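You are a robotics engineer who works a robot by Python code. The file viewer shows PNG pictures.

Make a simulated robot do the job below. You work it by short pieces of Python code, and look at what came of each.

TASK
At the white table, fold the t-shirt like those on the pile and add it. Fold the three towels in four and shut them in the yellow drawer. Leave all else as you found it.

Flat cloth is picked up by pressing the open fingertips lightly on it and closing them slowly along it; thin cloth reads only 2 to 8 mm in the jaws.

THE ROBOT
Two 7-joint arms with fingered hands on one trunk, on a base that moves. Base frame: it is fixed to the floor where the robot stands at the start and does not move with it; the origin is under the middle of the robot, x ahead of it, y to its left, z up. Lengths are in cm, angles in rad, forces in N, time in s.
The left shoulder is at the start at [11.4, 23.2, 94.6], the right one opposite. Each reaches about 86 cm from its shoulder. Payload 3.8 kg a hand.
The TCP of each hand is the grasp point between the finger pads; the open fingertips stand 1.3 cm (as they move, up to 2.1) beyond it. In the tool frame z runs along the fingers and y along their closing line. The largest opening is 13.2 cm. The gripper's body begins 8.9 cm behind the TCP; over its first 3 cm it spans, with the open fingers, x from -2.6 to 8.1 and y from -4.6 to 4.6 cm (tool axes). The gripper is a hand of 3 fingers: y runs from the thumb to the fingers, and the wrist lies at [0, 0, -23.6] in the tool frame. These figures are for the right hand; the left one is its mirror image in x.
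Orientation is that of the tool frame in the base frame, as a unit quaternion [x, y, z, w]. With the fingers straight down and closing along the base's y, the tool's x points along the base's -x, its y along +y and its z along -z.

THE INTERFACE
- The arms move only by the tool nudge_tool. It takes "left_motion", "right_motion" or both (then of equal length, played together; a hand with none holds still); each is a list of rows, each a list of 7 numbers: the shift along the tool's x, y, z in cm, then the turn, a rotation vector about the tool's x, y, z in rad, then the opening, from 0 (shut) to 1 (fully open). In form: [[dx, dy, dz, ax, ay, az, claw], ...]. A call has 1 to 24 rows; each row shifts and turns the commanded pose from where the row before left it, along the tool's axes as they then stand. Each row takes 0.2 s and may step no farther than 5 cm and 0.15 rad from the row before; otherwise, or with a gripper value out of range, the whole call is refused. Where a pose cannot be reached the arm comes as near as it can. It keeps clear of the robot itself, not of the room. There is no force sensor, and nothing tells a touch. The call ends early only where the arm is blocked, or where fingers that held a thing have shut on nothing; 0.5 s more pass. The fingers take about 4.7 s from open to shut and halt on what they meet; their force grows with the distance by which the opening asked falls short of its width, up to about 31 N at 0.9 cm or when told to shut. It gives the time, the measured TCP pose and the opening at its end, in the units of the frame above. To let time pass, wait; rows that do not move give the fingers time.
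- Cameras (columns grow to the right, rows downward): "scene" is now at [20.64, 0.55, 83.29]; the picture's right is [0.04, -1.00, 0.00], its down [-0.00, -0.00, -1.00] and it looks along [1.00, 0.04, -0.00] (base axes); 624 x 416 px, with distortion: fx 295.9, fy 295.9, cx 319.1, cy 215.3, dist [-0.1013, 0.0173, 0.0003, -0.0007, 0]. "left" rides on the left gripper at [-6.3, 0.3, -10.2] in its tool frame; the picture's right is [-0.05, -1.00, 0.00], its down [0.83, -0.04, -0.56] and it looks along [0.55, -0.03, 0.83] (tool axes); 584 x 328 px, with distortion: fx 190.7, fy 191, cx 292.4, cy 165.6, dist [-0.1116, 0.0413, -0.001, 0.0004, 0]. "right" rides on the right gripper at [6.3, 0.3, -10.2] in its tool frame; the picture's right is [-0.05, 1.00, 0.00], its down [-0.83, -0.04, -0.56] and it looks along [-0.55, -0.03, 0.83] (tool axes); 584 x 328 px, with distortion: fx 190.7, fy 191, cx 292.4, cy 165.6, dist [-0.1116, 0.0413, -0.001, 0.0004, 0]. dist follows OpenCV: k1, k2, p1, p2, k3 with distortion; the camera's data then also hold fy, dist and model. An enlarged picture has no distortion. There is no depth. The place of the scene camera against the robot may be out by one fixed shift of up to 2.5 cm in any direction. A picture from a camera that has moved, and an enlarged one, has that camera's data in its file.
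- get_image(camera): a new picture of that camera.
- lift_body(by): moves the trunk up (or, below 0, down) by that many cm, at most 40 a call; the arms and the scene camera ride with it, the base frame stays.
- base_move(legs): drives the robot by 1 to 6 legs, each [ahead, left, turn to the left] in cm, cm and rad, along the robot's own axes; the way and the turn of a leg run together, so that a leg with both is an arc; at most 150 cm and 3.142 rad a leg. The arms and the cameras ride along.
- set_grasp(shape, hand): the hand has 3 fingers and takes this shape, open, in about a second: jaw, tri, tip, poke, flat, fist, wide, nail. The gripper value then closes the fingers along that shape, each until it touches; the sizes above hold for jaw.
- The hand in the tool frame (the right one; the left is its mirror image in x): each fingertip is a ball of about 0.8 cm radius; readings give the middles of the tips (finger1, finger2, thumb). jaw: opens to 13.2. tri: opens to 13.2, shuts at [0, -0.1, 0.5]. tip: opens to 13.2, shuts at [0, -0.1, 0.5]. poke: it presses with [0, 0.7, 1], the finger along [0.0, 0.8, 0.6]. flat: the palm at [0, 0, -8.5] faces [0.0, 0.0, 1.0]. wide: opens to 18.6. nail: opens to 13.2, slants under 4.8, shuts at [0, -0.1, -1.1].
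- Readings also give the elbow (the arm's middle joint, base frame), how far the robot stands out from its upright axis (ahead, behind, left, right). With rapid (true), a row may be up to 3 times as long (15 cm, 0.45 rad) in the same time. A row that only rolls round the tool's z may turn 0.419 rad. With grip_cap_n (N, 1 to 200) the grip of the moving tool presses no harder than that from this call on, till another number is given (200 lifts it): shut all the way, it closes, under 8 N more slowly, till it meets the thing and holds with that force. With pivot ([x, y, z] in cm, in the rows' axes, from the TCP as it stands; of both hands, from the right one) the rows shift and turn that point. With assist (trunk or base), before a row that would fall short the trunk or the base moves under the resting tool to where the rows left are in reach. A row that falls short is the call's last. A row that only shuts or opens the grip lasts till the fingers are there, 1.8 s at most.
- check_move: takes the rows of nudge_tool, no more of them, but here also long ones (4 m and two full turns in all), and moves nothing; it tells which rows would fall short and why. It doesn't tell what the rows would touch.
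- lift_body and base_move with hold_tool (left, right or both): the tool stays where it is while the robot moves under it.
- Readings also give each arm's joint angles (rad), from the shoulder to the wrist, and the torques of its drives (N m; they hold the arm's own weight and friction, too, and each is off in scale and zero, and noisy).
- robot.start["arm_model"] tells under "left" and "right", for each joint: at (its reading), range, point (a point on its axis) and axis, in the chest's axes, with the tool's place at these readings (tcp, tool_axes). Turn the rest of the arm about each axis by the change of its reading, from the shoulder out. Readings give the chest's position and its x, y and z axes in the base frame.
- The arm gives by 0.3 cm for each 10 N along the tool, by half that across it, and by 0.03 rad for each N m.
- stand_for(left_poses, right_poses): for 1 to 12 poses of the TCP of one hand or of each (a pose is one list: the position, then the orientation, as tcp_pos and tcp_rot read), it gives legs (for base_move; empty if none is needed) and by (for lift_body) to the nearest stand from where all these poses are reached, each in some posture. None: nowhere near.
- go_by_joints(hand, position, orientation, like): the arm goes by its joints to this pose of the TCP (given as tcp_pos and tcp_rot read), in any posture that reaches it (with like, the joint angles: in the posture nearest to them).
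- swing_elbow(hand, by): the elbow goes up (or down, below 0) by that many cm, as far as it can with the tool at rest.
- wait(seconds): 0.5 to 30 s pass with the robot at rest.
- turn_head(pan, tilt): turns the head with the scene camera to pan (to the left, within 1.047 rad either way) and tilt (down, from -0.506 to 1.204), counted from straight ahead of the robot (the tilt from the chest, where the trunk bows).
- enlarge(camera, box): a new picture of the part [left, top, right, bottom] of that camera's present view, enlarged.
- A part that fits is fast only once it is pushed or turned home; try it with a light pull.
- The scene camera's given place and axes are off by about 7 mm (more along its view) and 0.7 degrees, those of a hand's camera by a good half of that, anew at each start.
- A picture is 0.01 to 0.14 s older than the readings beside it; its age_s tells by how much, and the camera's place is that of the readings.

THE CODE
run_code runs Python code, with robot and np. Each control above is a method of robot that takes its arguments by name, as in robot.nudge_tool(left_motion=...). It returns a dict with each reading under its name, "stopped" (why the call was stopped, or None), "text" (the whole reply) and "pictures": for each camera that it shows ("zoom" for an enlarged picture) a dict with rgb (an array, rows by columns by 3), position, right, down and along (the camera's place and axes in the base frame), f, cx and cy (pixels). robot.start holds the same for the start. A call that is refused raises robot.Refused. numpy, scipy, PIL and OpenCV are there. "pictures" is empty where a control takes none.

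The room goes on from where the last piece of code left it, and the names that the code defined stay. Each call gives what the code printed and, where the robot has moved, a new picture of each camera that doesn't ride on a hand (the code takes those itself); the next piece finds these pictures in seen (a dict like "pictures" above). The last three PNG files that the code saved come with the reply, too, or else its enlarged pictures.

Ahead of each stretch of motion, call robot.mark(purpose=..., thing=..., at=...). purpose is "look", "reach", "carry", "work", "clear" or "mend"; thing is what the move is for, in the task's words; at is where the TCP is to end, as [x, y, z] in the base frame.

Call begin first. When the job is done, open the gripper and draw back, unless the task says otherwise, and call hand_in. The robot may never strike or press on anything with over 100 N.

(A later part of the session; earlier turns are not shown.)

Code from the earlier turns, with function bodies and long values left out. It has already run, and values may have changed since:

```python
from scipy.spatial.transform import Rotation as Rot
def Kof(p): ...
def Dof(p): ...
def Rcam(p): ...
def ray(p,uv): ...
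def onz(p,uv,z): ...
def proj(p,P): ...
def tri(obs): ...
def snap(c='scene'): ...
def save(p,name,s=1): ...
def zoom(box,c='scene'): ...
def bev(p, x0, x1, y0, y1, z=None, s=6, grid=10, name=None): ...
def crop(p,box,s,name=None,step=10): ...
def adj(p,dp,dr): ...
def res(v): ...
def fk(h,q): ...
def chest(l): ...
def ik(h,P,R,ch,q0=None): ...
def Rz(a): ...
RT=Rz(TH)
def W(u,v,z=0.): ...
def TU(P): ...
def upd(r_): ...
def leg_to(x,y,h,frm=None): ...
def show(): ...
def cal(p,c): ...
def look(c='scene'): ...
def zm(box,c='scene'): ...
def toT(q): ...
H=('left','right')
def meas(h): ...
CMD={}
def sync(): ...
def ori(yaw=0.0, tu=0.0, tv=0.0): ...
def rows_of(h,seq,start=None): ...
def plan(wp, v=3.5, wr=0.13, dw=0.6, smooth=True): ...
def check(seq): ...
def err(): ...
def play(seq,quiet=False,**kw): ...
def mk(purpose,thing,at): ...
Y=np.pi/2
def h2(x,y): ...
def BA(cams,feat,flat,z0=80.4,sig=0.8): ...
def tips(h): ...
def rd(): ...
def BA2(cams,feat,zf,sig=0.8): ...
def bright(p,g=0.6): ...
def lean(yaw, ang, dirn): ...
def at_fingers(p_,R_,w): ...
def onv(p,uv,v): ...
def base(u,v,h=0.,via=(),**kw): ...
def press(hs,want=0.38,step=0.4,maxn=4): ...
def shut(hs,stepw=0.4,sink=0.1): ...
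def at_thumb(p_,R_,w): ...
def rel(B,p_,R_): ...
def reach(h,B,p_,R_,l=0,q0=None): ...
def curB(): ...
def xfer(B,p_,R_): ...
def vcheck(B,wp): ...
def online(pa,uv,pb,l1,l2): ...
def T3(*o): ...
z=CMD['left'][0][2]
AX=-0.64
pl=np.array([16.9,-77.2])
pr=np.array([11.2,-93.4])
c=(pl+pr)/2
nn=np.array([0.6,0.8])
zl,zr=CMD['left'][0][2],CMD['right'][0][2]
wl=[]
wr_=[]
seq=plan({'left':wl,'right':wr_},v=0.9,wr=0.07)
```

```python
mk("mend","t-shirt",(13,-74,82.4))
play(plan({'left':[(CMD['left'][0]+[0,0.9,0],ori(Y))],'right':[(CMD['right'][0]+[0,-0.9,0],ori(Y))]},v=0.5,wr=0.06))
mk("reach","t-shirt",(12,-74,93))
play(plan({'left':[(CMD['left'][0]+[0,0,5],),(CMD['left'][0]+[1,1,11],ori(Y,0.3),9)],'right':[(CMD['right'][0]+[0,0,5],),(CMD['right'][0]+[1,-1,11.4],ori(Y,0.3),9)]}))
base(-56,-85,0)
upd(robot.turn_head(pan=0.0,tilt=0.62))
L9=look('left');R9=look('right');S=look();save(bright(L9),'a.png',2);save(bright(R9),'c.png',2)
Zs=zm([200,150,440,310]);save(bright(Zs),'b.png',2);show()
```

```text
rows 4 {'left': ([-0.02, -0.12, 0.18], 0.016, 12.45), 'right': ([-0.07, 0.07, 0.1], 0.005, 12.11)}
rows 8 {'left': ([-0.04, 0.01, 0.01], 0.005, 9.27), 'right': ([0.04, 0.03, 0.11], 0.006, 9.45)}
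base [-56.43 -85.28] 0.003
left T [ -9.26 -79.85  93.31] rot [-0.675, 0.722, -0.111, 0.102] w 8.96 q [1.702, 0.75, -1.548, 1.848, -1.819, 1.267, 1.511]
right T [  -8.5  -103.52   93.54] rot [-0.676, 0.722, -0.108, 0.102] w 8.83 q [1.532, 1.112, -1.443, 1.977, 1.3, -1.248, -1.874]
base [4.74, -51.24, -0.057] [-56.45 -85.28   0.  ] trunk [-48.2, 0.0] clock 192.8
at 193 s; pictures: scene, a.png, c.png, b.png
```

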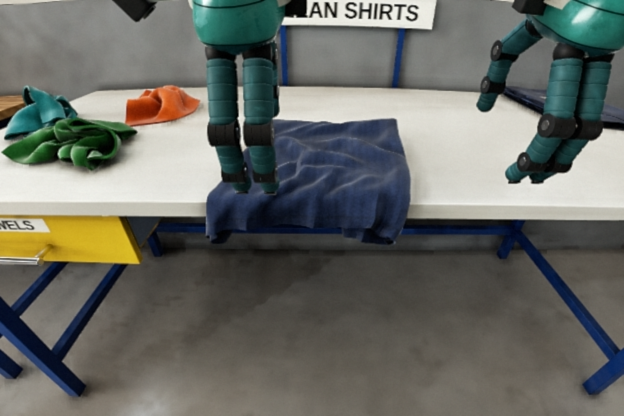

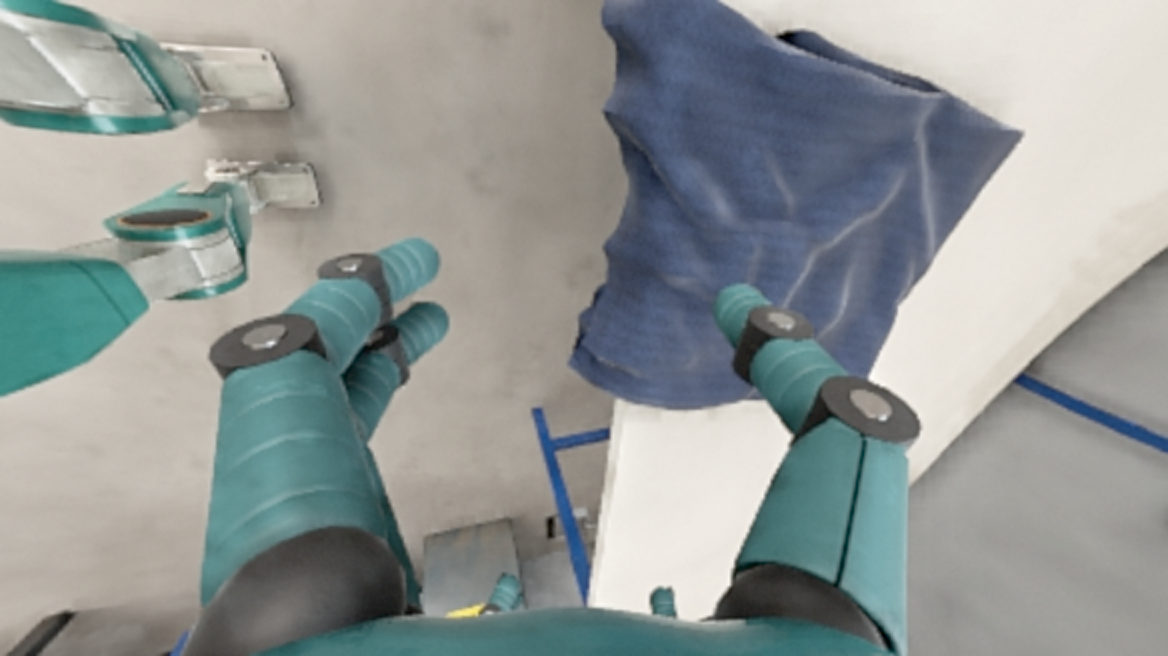

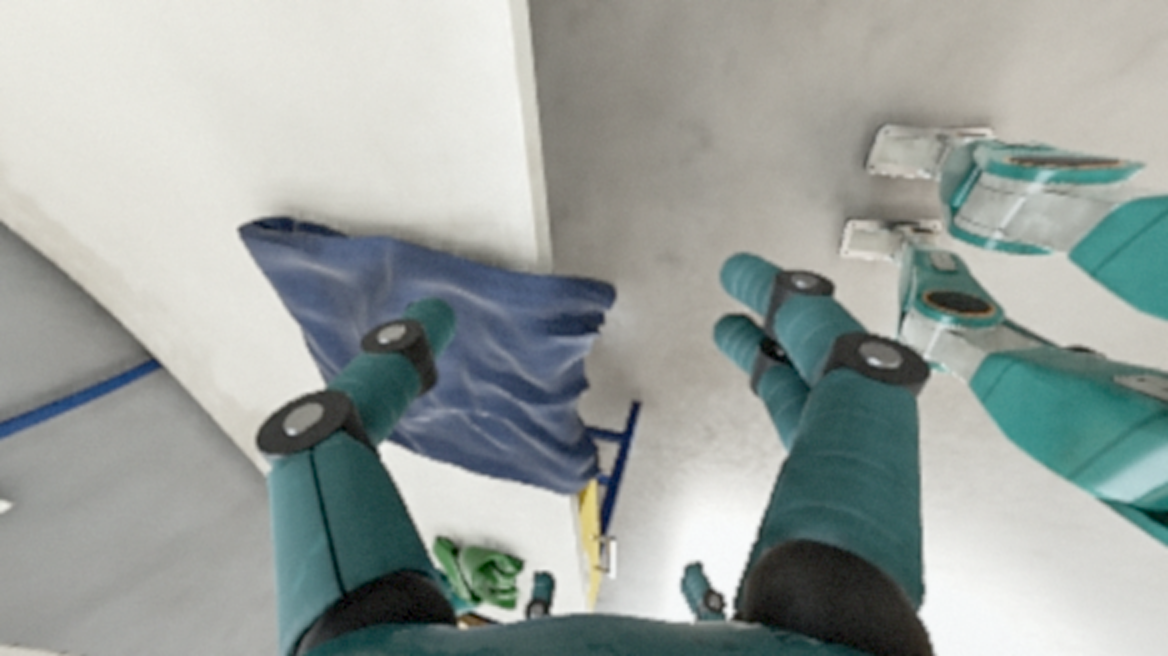

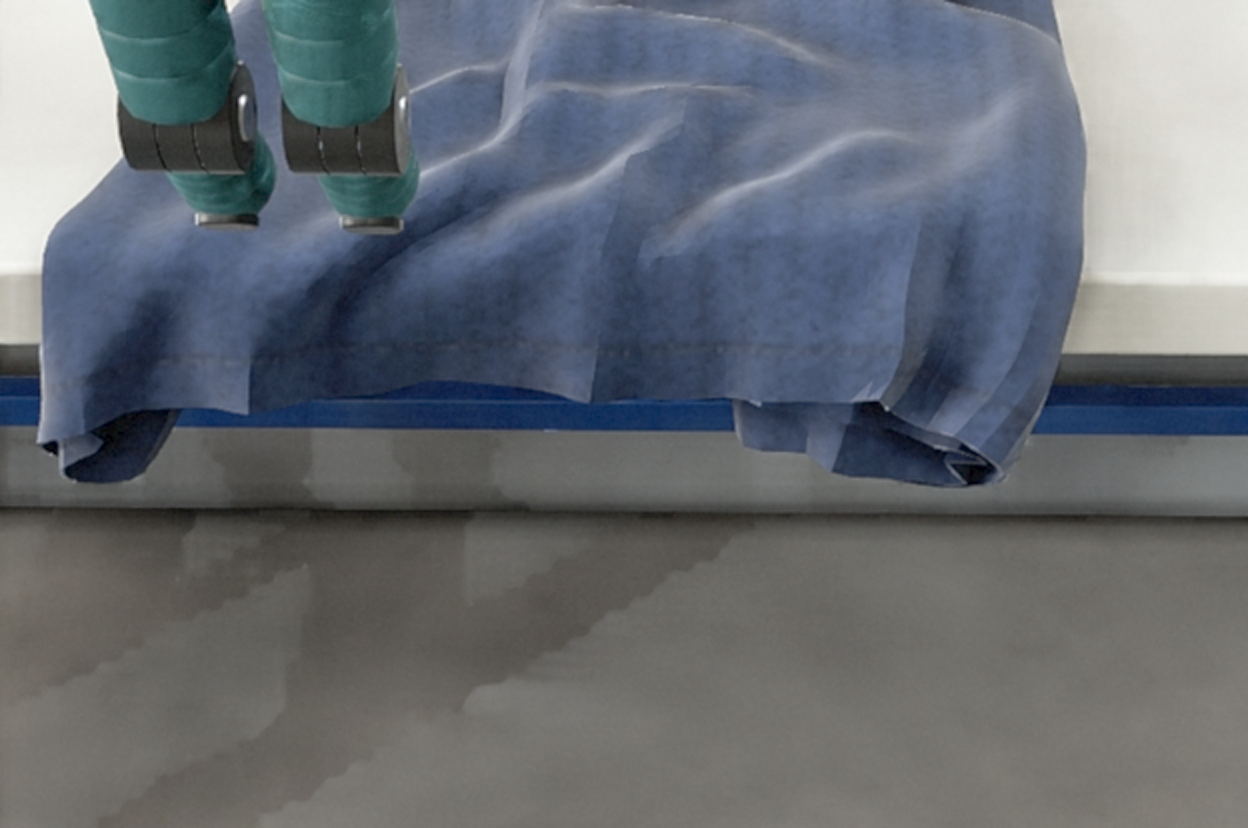

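```python
print('R',T3((Zs,(1000,478)),(R9,(615,293)),(L9,(570,362))))
print('L',T3((Zs,(40,443)),(R9,(597,476)),(L9,(603,8))))
print('mid',T3((Zs,(248,413)),(L9,(604,110))),T3((Zs,(590,401)),(L9,(603,245))),T3((Zs,(885,403)),(R9,(604,325))))
print('fold',T3((S,(794,240)),(R9,(238,228))),onz(L9,[h2(1023,133),h2(780,35)],81.5))
for t in(1.0,1.3,1.57):
    seq=plan({'left':[((-9,-71.5,84),ori(Y,t),6),((-3,-71.5,79.3),)],'right':[((-9,-92.5,84),ori(Y,t),6),((-3,-92.5,79.3),)]})
    print(t);check(seq)
```

```text
R (array([ -5.15, -95.08,  77.07]), [0.15288939692122588, 0.2693956978001296, 0.39005546538165253])
L (array([ -3.08, -69.35,  76.54]), [0.35030126145796286, 0.35119709169338686, 0.3081131925126031])
mid (array([ -3.06, -74.98,  77.33]), [0.09691095890845006, 0.09691095890845333]) (array([ -2.47, -84.22,  77.33]), [0.03518371436610493, 0.03518371436609776]) (array([ -4.41, -92.25,  78.31]), [0.47909407561558714, 0.4790940756155653])
fold (array([  26.63, -101.64,   83.45]), [0.18630466990738717, 0.1863046699074103]) [[ 32.63 -75.15  81.5 ]
 [  5.72 -70.58  81.5 ]]
1.0
check: left hand would fall short: row 7 (row 7: joint 3, 5 at its end (1 is at the shoulder); short by 3.1 cm and 0.017 rad; another posture of the arm reaches the last pose; with assist the robot looks for a place from which the rows are in reach)
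left fingertips at the last pose, as now bent (base frame): [[56.6, -39.3, 74.8], [56.4, -41.7, 74.8], [62.1, -40.9, 83.9]]
right fingertips at the last pose, as now bent (base frame): [[55.2, -62.7, 74.8], [55.3, -60.3, 74.7], [60.9, -61.9, 83.8]]
1.3
check: left hand would fall short: row 7, 8, 9, 10 (row 7: joint 3, 5 at its end (1 is at the shoulder); short by 1.4 cm and 0.105 rad; another posture of the arm reaches the last pose; with assist the robot looks for a place from which the rows are in reach)
left fingertips at the last pose, as now bent (base frame): [[58.0, -39.4, 74.3], [57.9, -41.8, 74.3], [60.7, -40.8, 84.6]]
right fingertips at the last pose, as now bent (base frame): [[56.7, -62.8, 74.3], [56.9, -60.4, 74.2], [59.5, -61.8, 84.6]]
1.57
check: left hand would fall short: row 8, 9, 10, 11, 12 (row 8: joint 3, 5 at its end (1 is at the shoulder); short by 1.5 cm and 0.14 rad; another posture of the arm reaches the last pose; with assist the robot looks for a place from which the rows are in reach)
left fingertips at the last pose, as now bent (base frame): [[59.5, -39.5, 74.2], [59.4, -41.9, 74.2], [59.3, -40.7, 84.9]]
right fingertips at the last pose, as now bent (base frame): [[58.2, -62.9, 74.3], [58.3, -60.5, 74.2], [58.0, -61.7, 84.9]]
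at 193 s; pictures: scene
```

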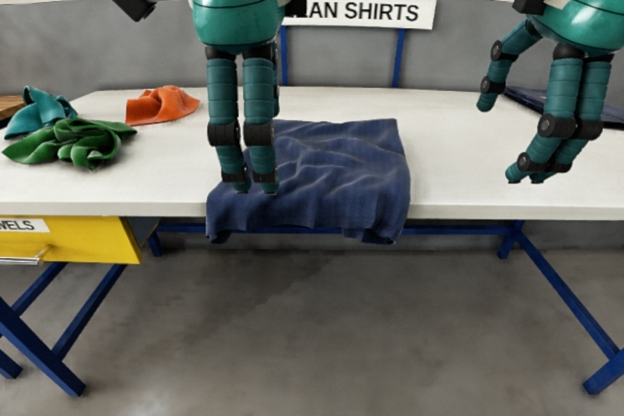

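```python
def goj(h,p_,R_,like=None):
    kw={} if like is None else {'like':[float(x) for x in like]}
    r_=upd(robot.go_by_joints(hand=h,position=[float(x) for x in W(*p_)],orientation=[float(x) for x in Rot.from_matrix(RT@R_).as_quat()],**kw));sync();return r_
RH=ori(Y,1.3)
B=curB()
P,Rr=rel(B,(-11,-71.5,82),RH);q,e=ik('left',P,Rr,chest(0),[1.2,0.9,-1.3,1.9,0.5,-1.0,-1.5]);print(q,e)
mk("reach","t-shirt",(-11,-71.5,82))
seq=plan({'right':[((-11,-96,86),ori(Y,0.9),9),((-10,-93.2,79),RH,9)]},wr=.145)
if e<0.3 and 'every row' in check(seq):
    goj('left',(-12,-68,86),ori(Y,1.1),like=q);show()
    seq=plan({'left':[((-11,-70,83),ori(Y,1.2),9),((-10,-71.5,79),RH,9)],'right':[((-11,-96,86),ori(Y,0.9),9),((-10,-93.2,79),RH,9)]},wr=.145)
    if 'every row' in check(seq):
        play(seq);show()
        L9=look('left');R9=look('right');save(bright(L9),'a.png',2);save(bright(R9),'c.png',2)
```

```text
[ 0.76  0.76 -1.5   2.02 -0.64 -1.48 -1.31] 0.00040442745640635635
check: every row is in reach
right fingertips at the last pose, as now bent (base frame): [[49.7, -63.1, 74.0], [49.8, -60.7, 73.9], [52.4, -62.1, 84.3]]
left T [-11.92 -67.99  86.27] rot [-0.583, 0.622, -0.38, 0.358] w 8.96 q [0.682, 0.923, -1.243, 2.276, -0.314, -1.433, -1.562]
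right T [  -8.5  -103.52   93.54] rot [-0.676, 0.722, -0.108, 0.102] w 8.83 q [1.532, 1.112, -1.443, 1.977, 1.3, -1.248, -1.874]
base [4.74, -51.24, -0.057] [-56.45 -85.28   0.  ] trunk [-48.2, 0.0] clock 197.9
check: every row is in reach
left fingertips at the last pose, as now bent (base frame): [[51.1, -39.1, 73.8], [51.0, -41.5, 73.8], [53.7, -40.4, 84.1]]
right fingertips at the last pose, as now bent (base frame): [[49.8, -63.1, 74.0], [49.9, -60.7, 73.9], [52.5, -62.1, 84.3]]
rows 7 {'left': ([0.07, -0.05, 0.01], 0.007, 8.96), 'right': ([0.14, -0.03, 0.15], 0.005, 8.85)}
left T [ -9.93 -71.55  79.01] rot [-0.546, 0.577, -0.443, 0.415] w 8.96 q [0.6, 0.691, -1.351, 1.883, -0.738, -1.326, -1.36]
right T [ -9.86 -93.23  79.15] rot [-0.545, 0.579, -0.443, 0.415] w 8.85 q [1.07, 0.524, -1.861, 1.812, -0.421, -1.655, -1.019]
base [4.74, -51.24, -0.057] [-56.45 -85.28   0.  ] trunk [-48.2, 0.0] clock 200.5
at 201 s; pictures: scene, a.png, c.png
```

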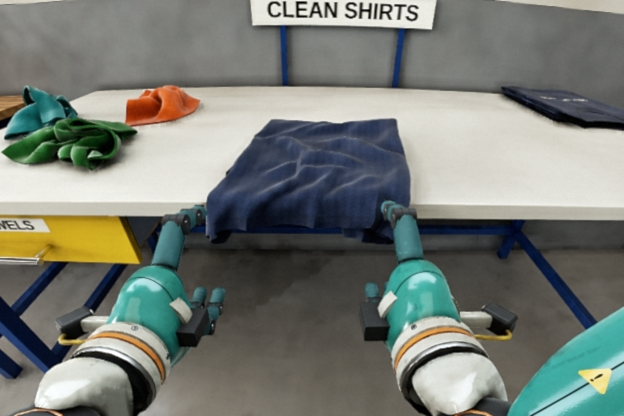

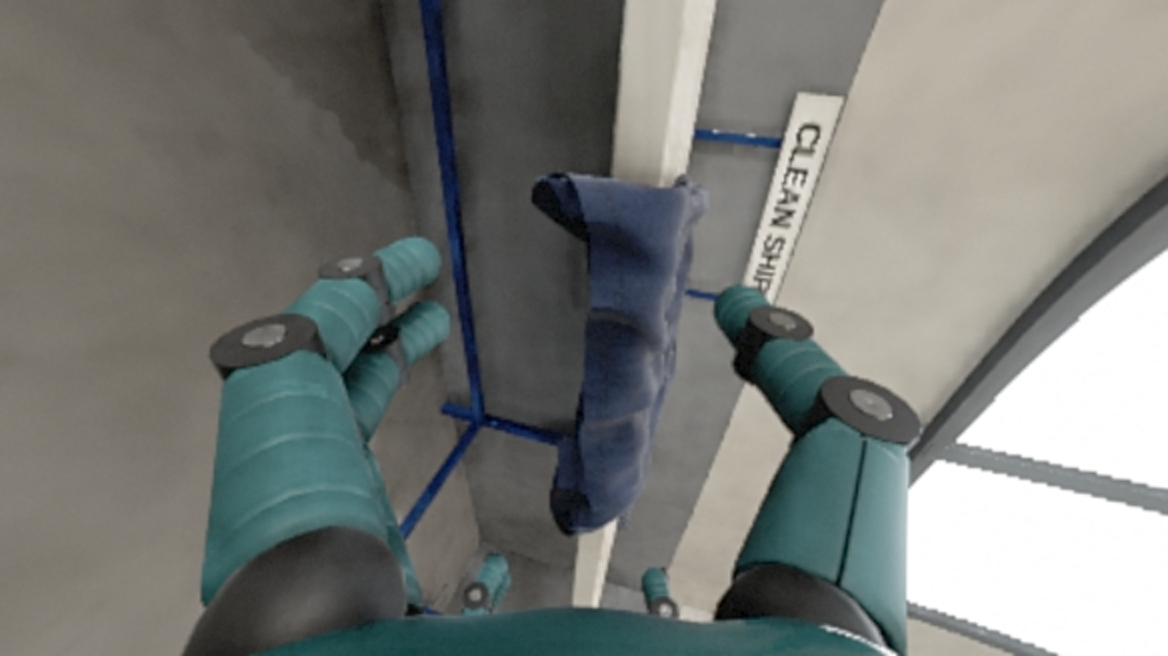

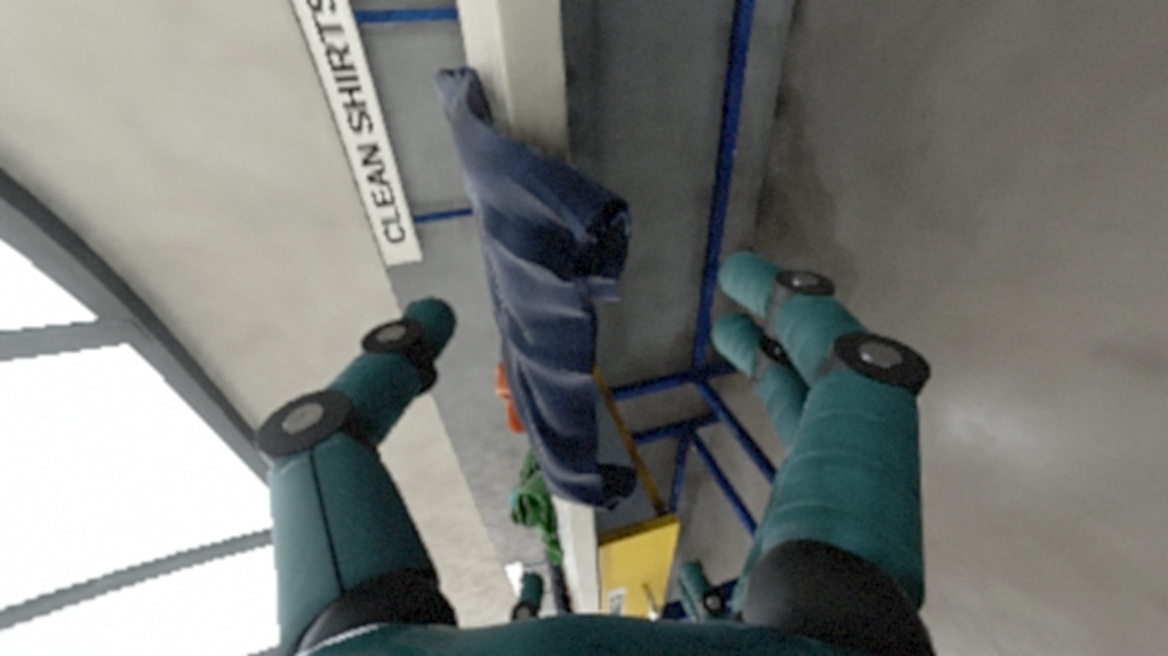

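```python
print('Lpanel',T3((L9,(533,197)),(R9,(636,480))),'Lcorner',T3((L9,(545,178)),(R9,(612,505))))
print('Rc',T3((R9,(628,210)),(L9,(556,522))),'Rp',T3((R9,(620,298)),(L9,(560,437))))
def onu(p,uv,u):
    d=ray(p,uv);o=np.array(p['position']);return o+d*((u-o[0])/d[:,0])[:,None]
print('slab',onu(L9,[h2(617,100),h2(668,100)],0),onu(R9,[h2(566,100),h2(505,80)],0))
RH=ori(Y,1.55)
seq=plan({'left':[((-6,-71.5,78.3),RH,9),((-0.3,-71.5,78.3),RH,9)],'right':[((-6,-93.2,78.6),RH,9),((-1.2,-93.2,78.6),RH,9)]},v=2.0)
check(seq)
```

```text
Lpanel (array([ -1.63, -70.45,  73.83]), [0.24224828585150104, 0.2422482858514987]) Lcorner (array([ -2.78, -69.14,  75.67]), [0.47500152620189384, 0.4750015262019154])
Rc (array([ -4.49, -94.71,  76.13]), [0.3386041998912399, 0.33860419989122503]) Rp (array([ -1.11, -88.43,  75.28]), [0.3316940577987831, 0.3316940577987841])
slab [[  0.   -65.86  77.63]
 [  0.   -65.7   79.96]] [[   0.    -99.01   77.22]
 [   0.   -100.     79.96]]
check: every row is in reach
left fingertips at the last pose, as now bent (base frame): [[62.1, -39.7, 73.1], [62.0, -42.1, 73.1], [62.1, -40.9, 83.8]]
right fingertips at the last pose, as now bent (base frame): [[59.9, -63.7, 73.5], [60.0, -61.3, 73.5], [60.0, -62.5, 84.2]]
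at 201 s; pictures: scene
```

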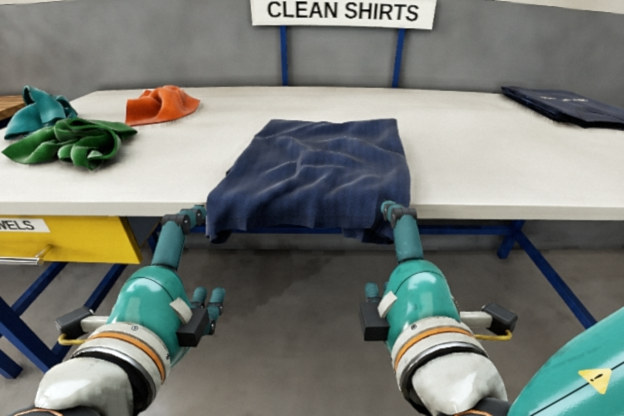

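```python
sync()
mk("reach","t-shirt",(-0.3,-71.5,78.8))
seq=plan({'left':[((-6,-71.7,78.7),RH,11.7),((-0.2,-71.7,78.7),)],'right':[((-7,-93.0,79),RH,11.2),((-0.8,-93.0,79),)]},v=2.0,dw=0.55)
play(seq)
save(bright(zm([150,60,420,220],'left')),'a.png',1.5)
mk("work","t-shirt",(-4.2,-71.7,79.8))
seq=plan({'left':[((-1.5,-71.7,79.6),None,6.1),((-3.1,-71.7,79.9),None,2.2),((-4.2,-71.7,79.8),None,0)],'right':[((-1.6,-93,79.6),None,6.1),((-3.0,-93,79.9),None,2.2),((-3.9,-93,79.8),None,0)]},v=1.5,dw=0.48,smooth=False)
for h in H: seq[h]+= [seq[h][-1]]*2
play(seq);rd()
save(bright(zm([180,80,400,220],'left')),'b.png',1.5);save(bright(zm([180,80,400,220],'right')),'c.png',1.5)
```

```text
rows 9 {'left': ([0.0, 0.1, -0.02], 0.004, 11.58), 'right': ([-0.07, 0.01, 0.06], 0.007, 11.01)}
rows 27 {'left': ([-0.04, 0.03, -0.11], 0.004, 0.85), 'right': ([-0.08, 0.01, 0.02], 0.007, 1.19)}
  left dz -0.11 w 0.85 tips [ 1.06  0.37  0.89  0.31 -0.52  0.04] tq [10.0, 4.03, 4.42, 3.32, -0.83, -0.26, -0.05]
  right dz 0.02 w 1.19 tips [ 0.97  0.3   1.03  0.3  -0.58  0.1 ] tq [13.62, 2.78, 4.36, 1.39, -0.63, -0.62, 0.0]
at 210 s; pictures: scene, a.png, b.png, c.png
```

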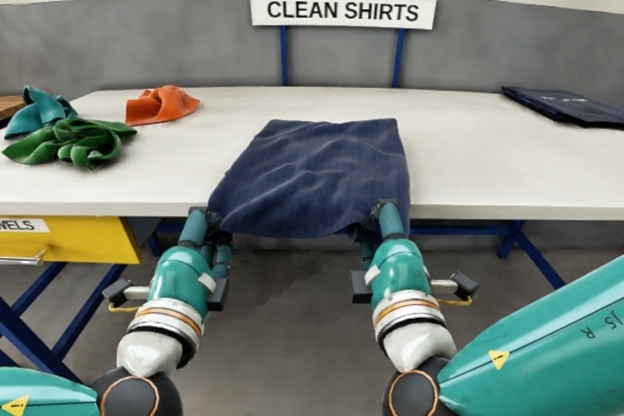

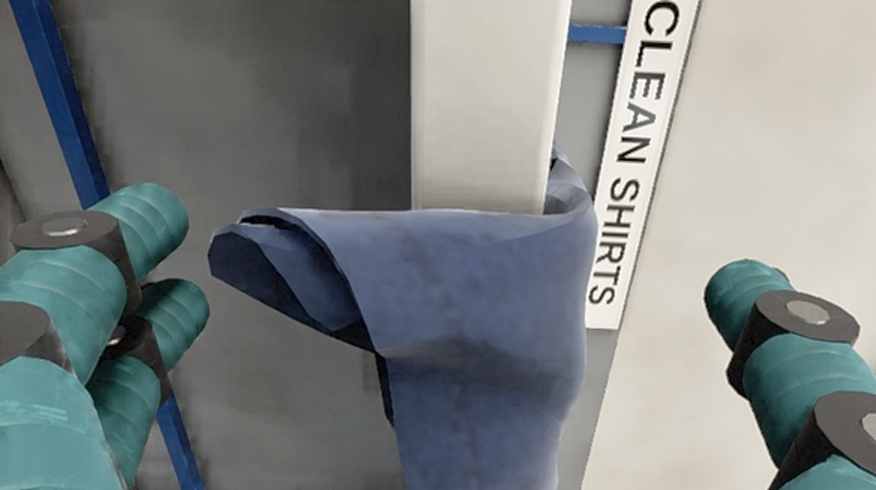

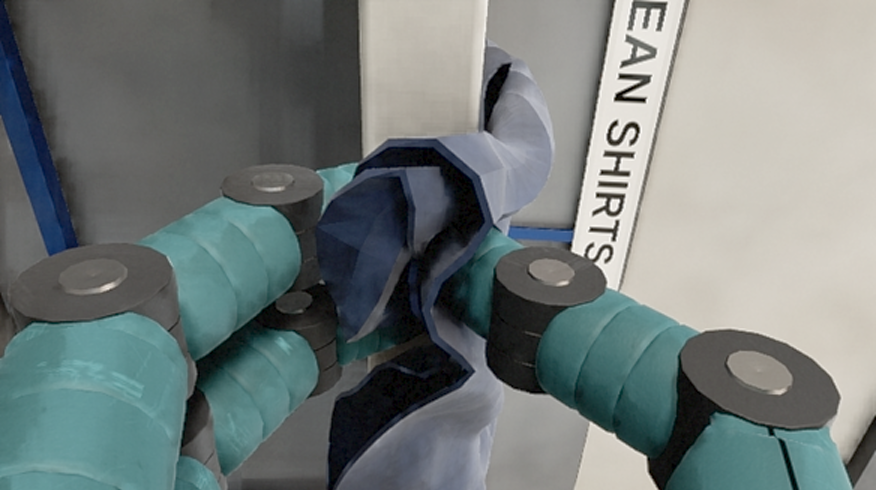

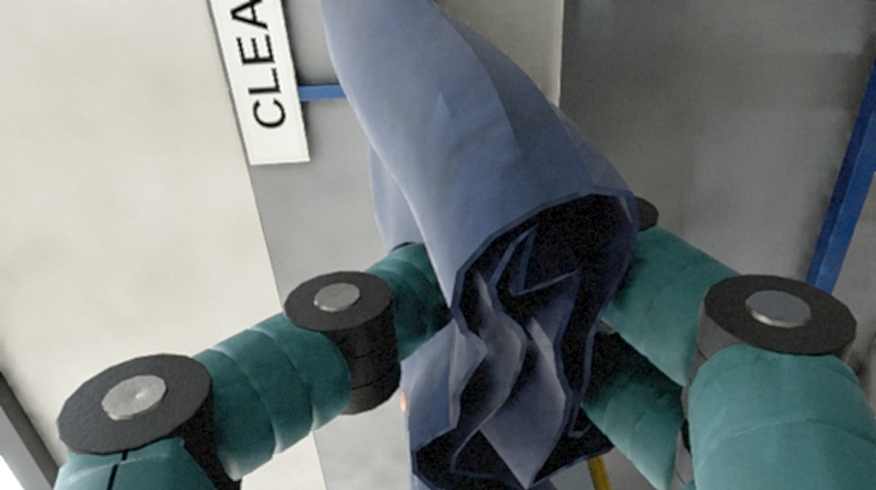

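```python
mk("mend","t-shirt",(19,-74.5,111))
seq=plan({'left':[((-3,-71.3,86),ori(Y,1.4)),((3,-72.3,96),ori(Y,1.2)),((10,-73.3,104),ori(Y,1.0)),((19,-74.5,111),ori(Y,0.9))],
 'right':[((-3,-93.4,86),ori(Y,1.4)),((3,-94.5,96),ori(Y,1.2)),((10,-95.5,104),ori(Y,1.0)),((18.5,-96.7,111),ori(Y,0.9))]},v=2.8)
if 'every row' in check(seq):
    play(seq)
    save(bright(look()),'a.png',2)
    B=curB();mk("mend","t-shirt",(50,-76.5,111));base(B[0]+30,B[1]-2,B[2]);show()
    S=look();save(bright(S),'b.png',2);save(bright(bev(S,-10,60,-115,-55,s=12,grid=5,z=81)),'c.png')
```

```text
check: every row is in reach
left fingertips at the last pose, as now bent (base frame): [[80.5, -43.8, 109.9], [80.4, -46.2, 110.1], [81.1, -45.0, 111.4]]
right fingertips at the last pose, as now bent (base frame): [[78.4, -68.4, 109.9], [78.6, -66.0, 109.9], [79.3, -67.2, 111.3]]
rows 15 {'left': ([-0.05, -0.06, -0.11], 0.006, 0.87), 'right': ([0.04, -0.07, -0.04], 0.008, 1.14)}
base [-26.3  -86.91] -0.001
left T [ 48.98 -76.43 110.74] rot [-0.616, 0.655, -0.316, 0.301] w 0.87 q [1.552, 0.562, -0.934, 1.086, 0.714, -1.18, -2.297]
right T [ 48.61 -98.72 110.82] rot [-0.618, 0.656, -0.314, 0.299] w 1.14 q [1.796, 0.702, -1.48, 1.133, 1.072, -0.949, -2.087]
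base [34.74, -54.68, -0.061] [-26.3  -86.91   0.  ] trunk [-48.2, 0.0] clock 216.5
at 217 s; pictures: scene, a.png, b.png, c.png
```

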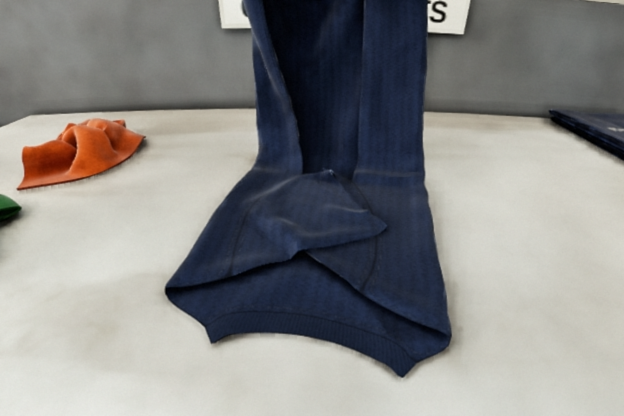

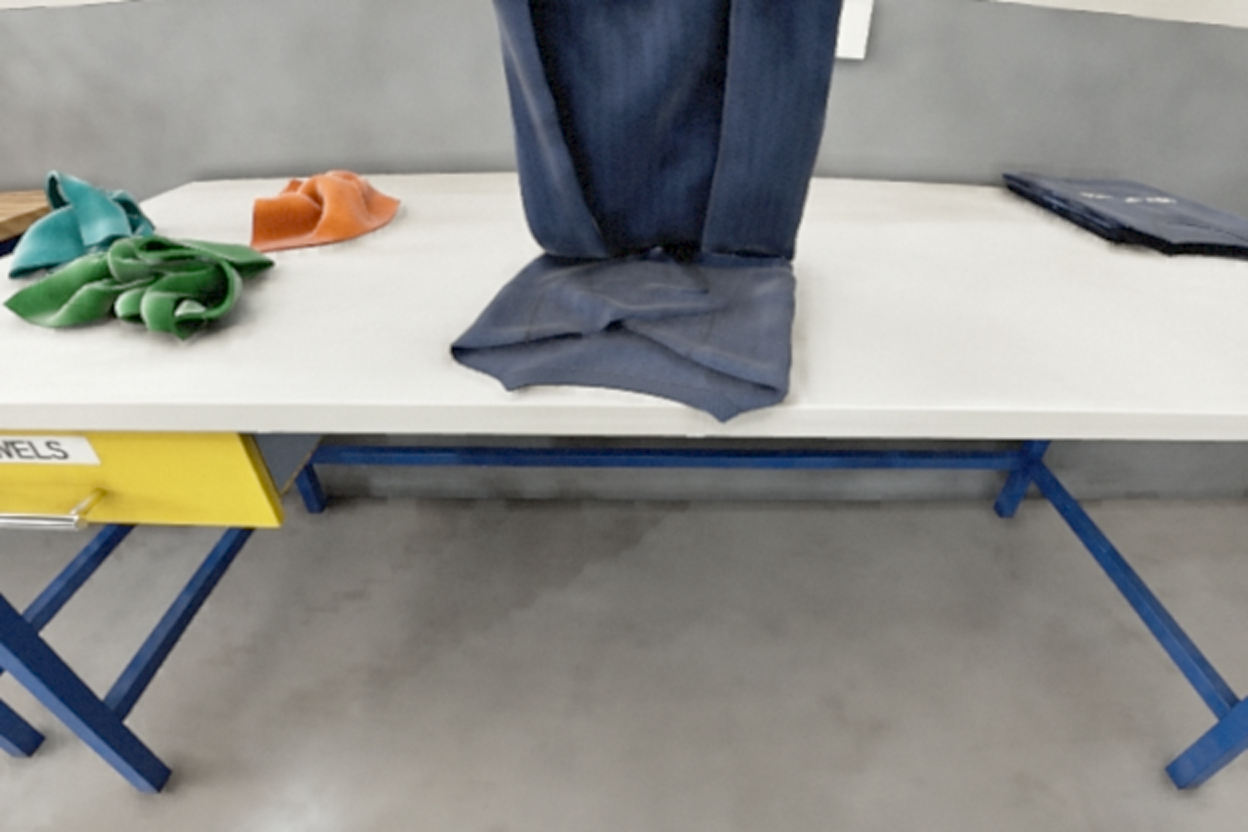

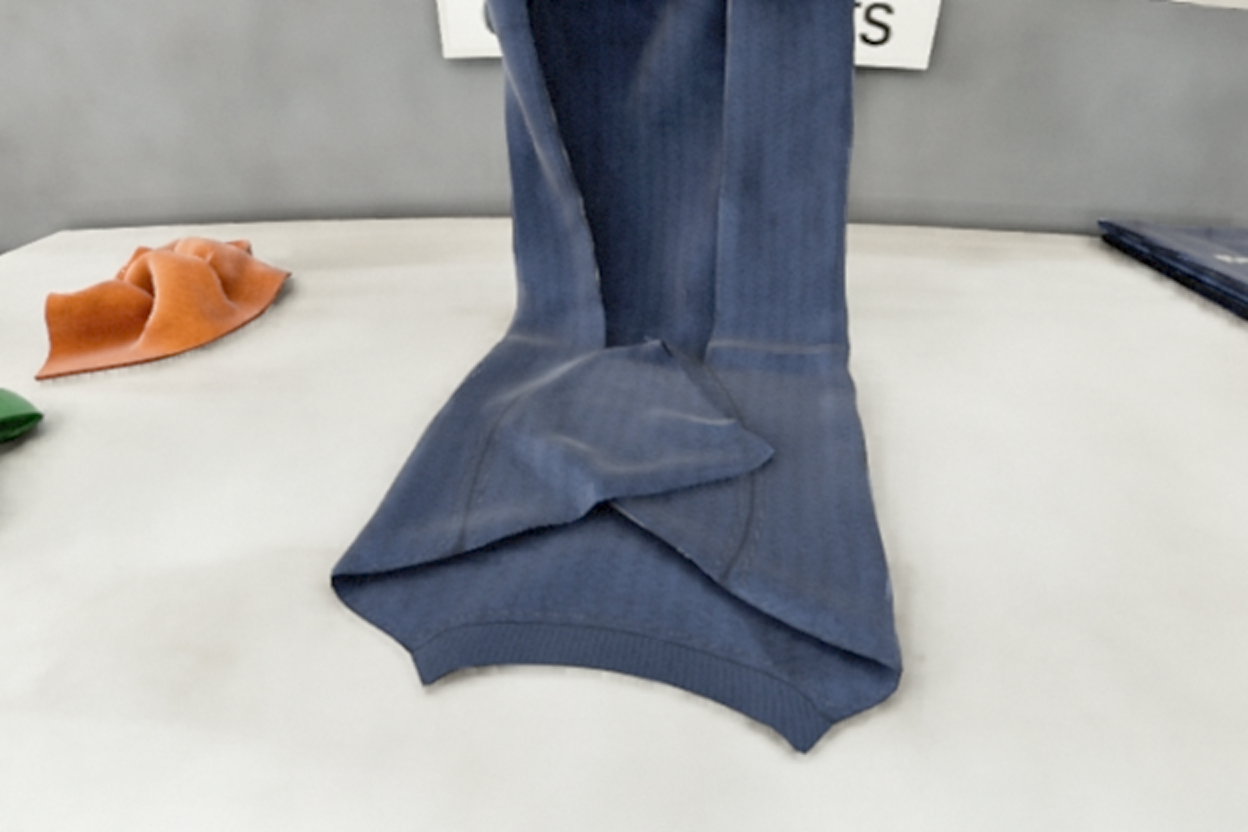

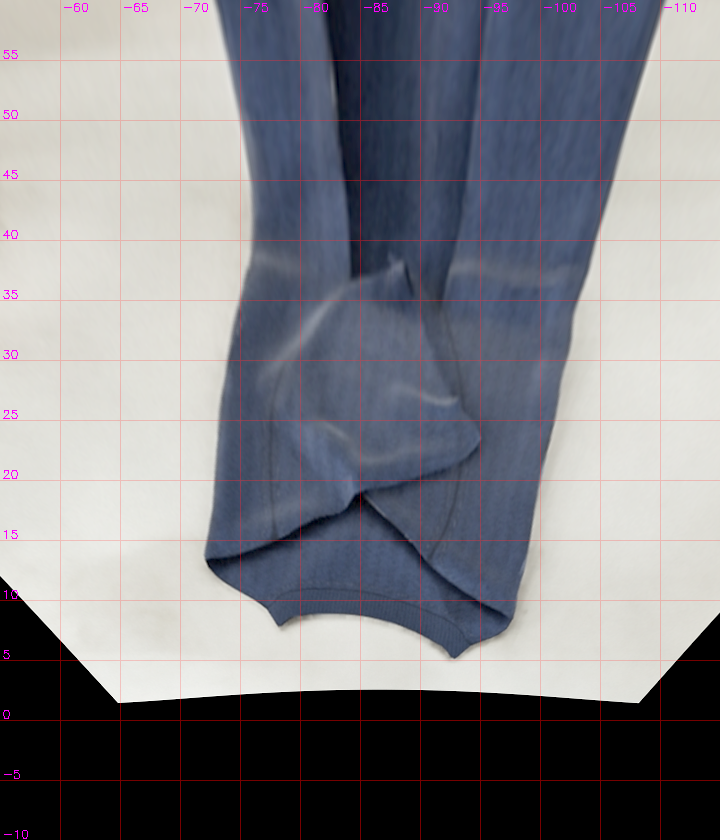

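```python
av=np.array([0.987,-0.16]);nv=np.array([0.16,0.987]);O=np.array([7.1,-84.4])
def pair(a,h,t,yaw=-0.16,half=11.15,sk=1.0):
    c=O+a*av;n_=np.array([0.16*sk,1.0]);n_/=np.linalg.norm(n_)
    R_=Rz(yaw*sk)@ori(Y,t)
    return ((*(c+half*n_),80+h),R_),((*(c-half*n_),80+h),R_)
def pw(L): return {'left':[l[0] for l in L],'right':[l[1] for l in L]}
mk("mend","t-shirt",(34,-77.5,103))
seq=plan(pw([pair(42,25.5,0.95,sk=0.4),pair(34,27.5,0.95,sk=0.8),pair(26,22.5,1.0)]),v=2.5)
if 'every row' in check(seq):
    play(seq)
    base(-44,-85,-0.05,hold_tool='both')
    S=look();save(bright(S),'b.png',2);save(bright(look('left')),'a.png',2);save(bright(look('right')),'c.png',2)
```

```text
check: every row is in reach
left fingertips at the last pose, as now bent (base frame): [[96.0, -47.8, 101.7], [95.5, -50.1, 101.9], [96.2, -49.1, 103.2]]
right fingertips at the last pose, as now bent (base frame): [[90.5, -71.8, 101.7], [91.0, -69.5, 101.7], [91.3, -70.8, 103.1]]
rows 11 {'left': ([-0.04, -0.03, 0.23], 0.003, 0.87), 'right': ([-0.07, 0.03, 0.12], 0.005, 1.14)}
held {'left': ([0.04, 0.08, 0.26], 0.005, 0.87), 'right': ([0.01, 0.17, 0.15], 0.006, 1.14)}
base [-44.13 -85.18] -0.046
at 226 s; pictures: scene, b.png, a.png, c.png
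```

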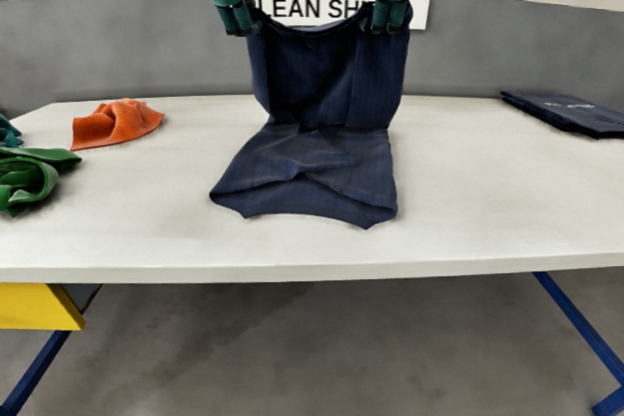

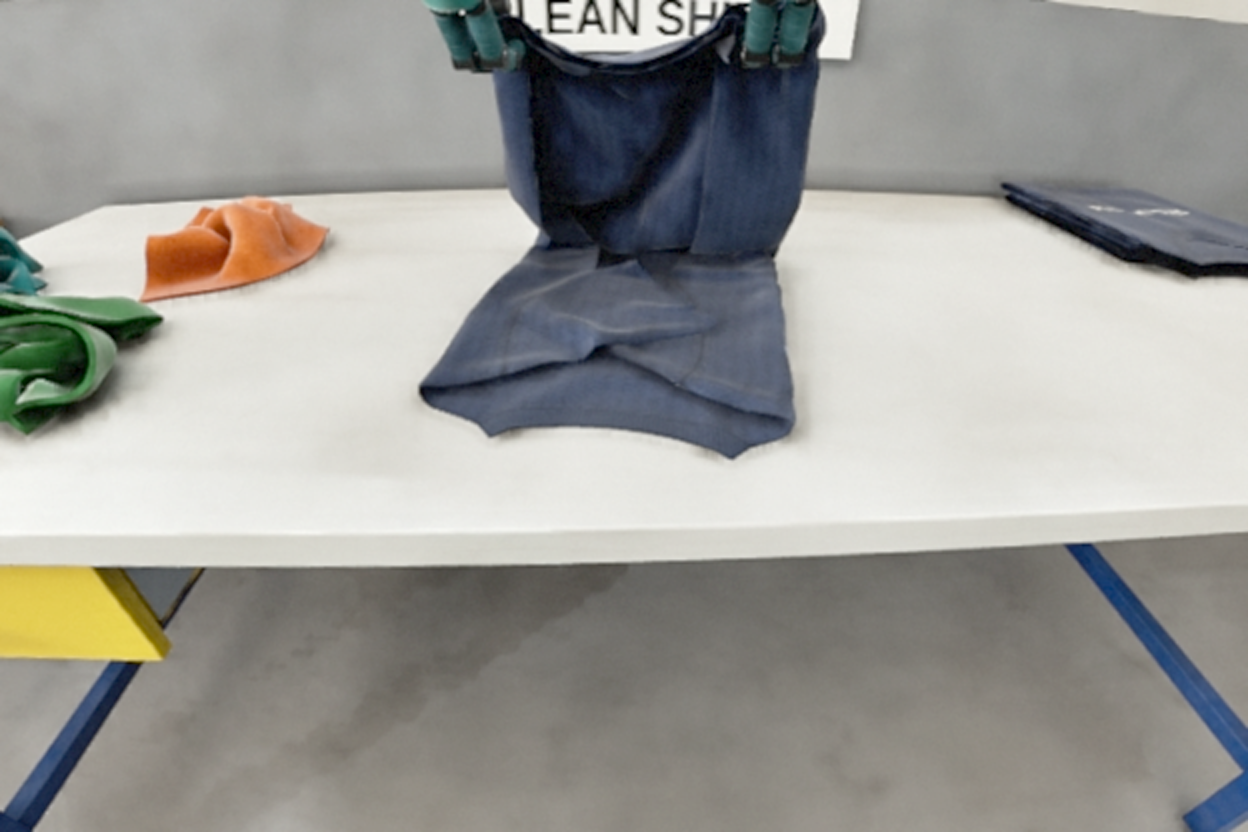

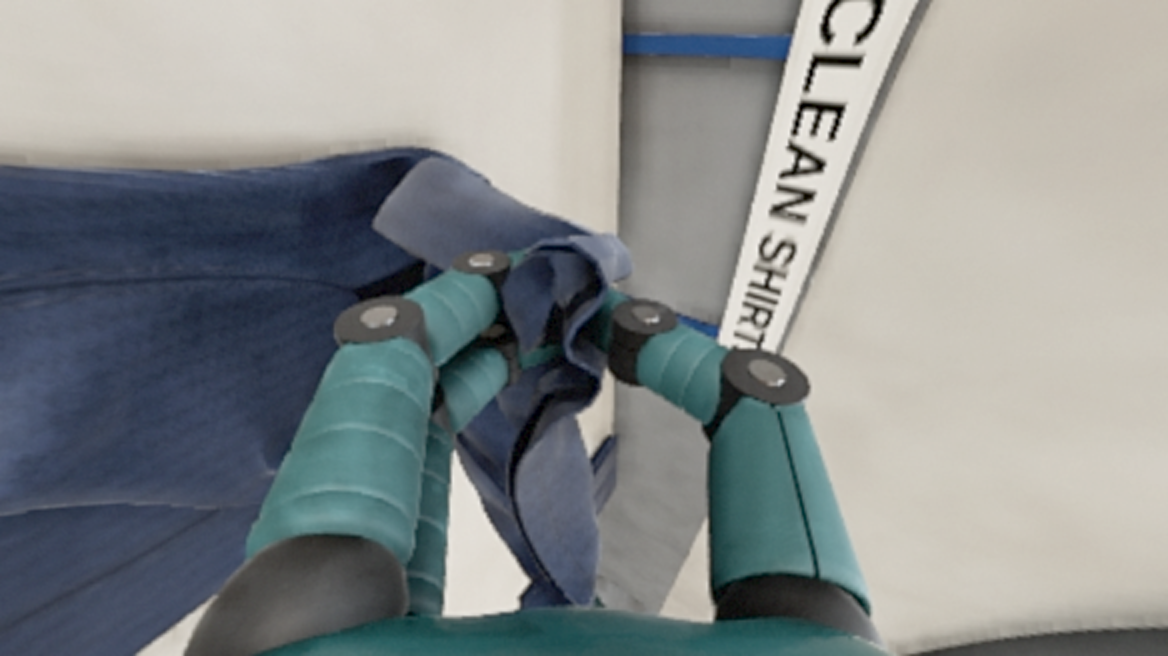

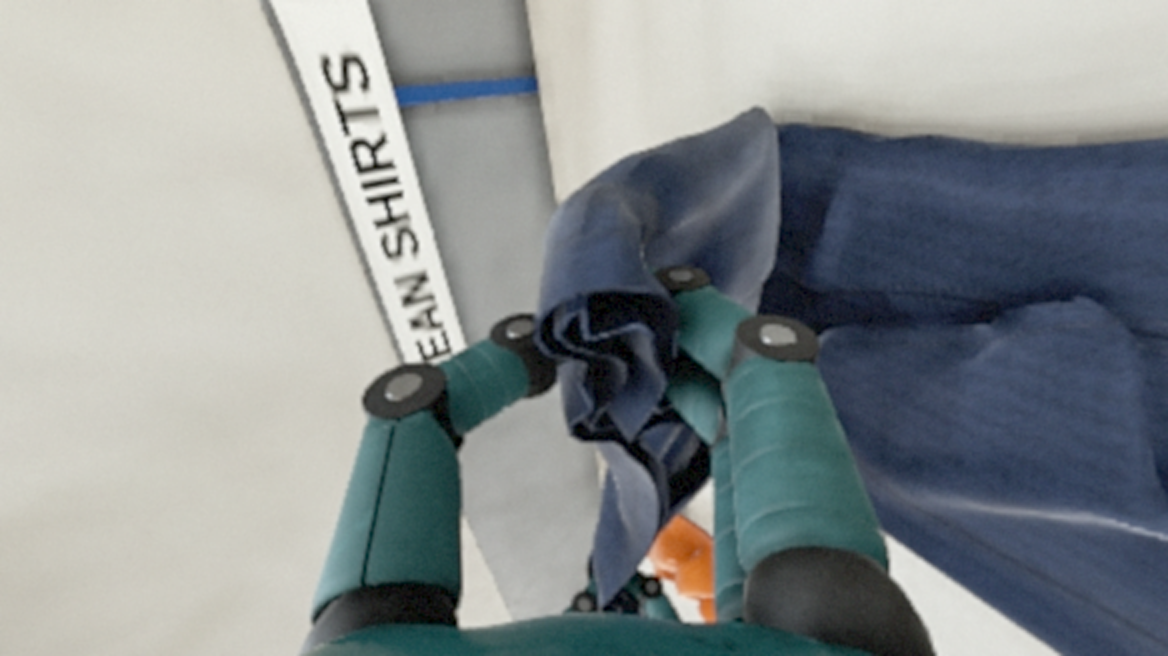

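```python
L9=look('left');print('fold left',onz(L9,[h2(430,150)],81.5))
print(onz(S,np.array([(493,436),(732,459),(419,388),(795,430)])/2,80.4))
mk("mend","t-shirt",(16,-74,85))
seq=plan(pw([pair(17,14,1.1,half=11.8),pair(10,7.5,1.2,half=11.9),pair(7.8,5.2,1.25,half=11.9)]),v=2.2)
if 'every row' in check(seq):
    play(seq)
    S=look();L9=look('left');R9=look('right');save(bright(zm([170,80,460,273])),'b.png',2);save(bright(L9),'a.png',2);save(bright(R9),'c.png',2)
```

```text
fold left [[ 45.93 -77.7   81.5 ]]
[[  8.15 -78.22  80.4 ]
 [  5.24 -93.06  80.4 ]
 [ 14.28 -71.93  80.4 ]
 [  8.12 -97.77  80.4 ]]
check: every row is in reach
left fingertips at the last pose, as now bent (base frame): [[78.8, -43.1, 84.1], [78.2, -45.4, 84.3], [78.6, -44.3, 85.6]]
right fingertips at the last pose, as now bent (base frame): [[73.0, -68.7, 84.2], [73.5, -66.4, 84.2], [73.4, -67.6, 85.7]]
rows 12 {'left': ([-0.03, -0.03, -0.05], 0.004, 0.87), 'right': ([-0.05, -0.04, 0.05], 0.003, 1.12)}
at 229 s; pictures: scene, b.png, a.png, c.png
```

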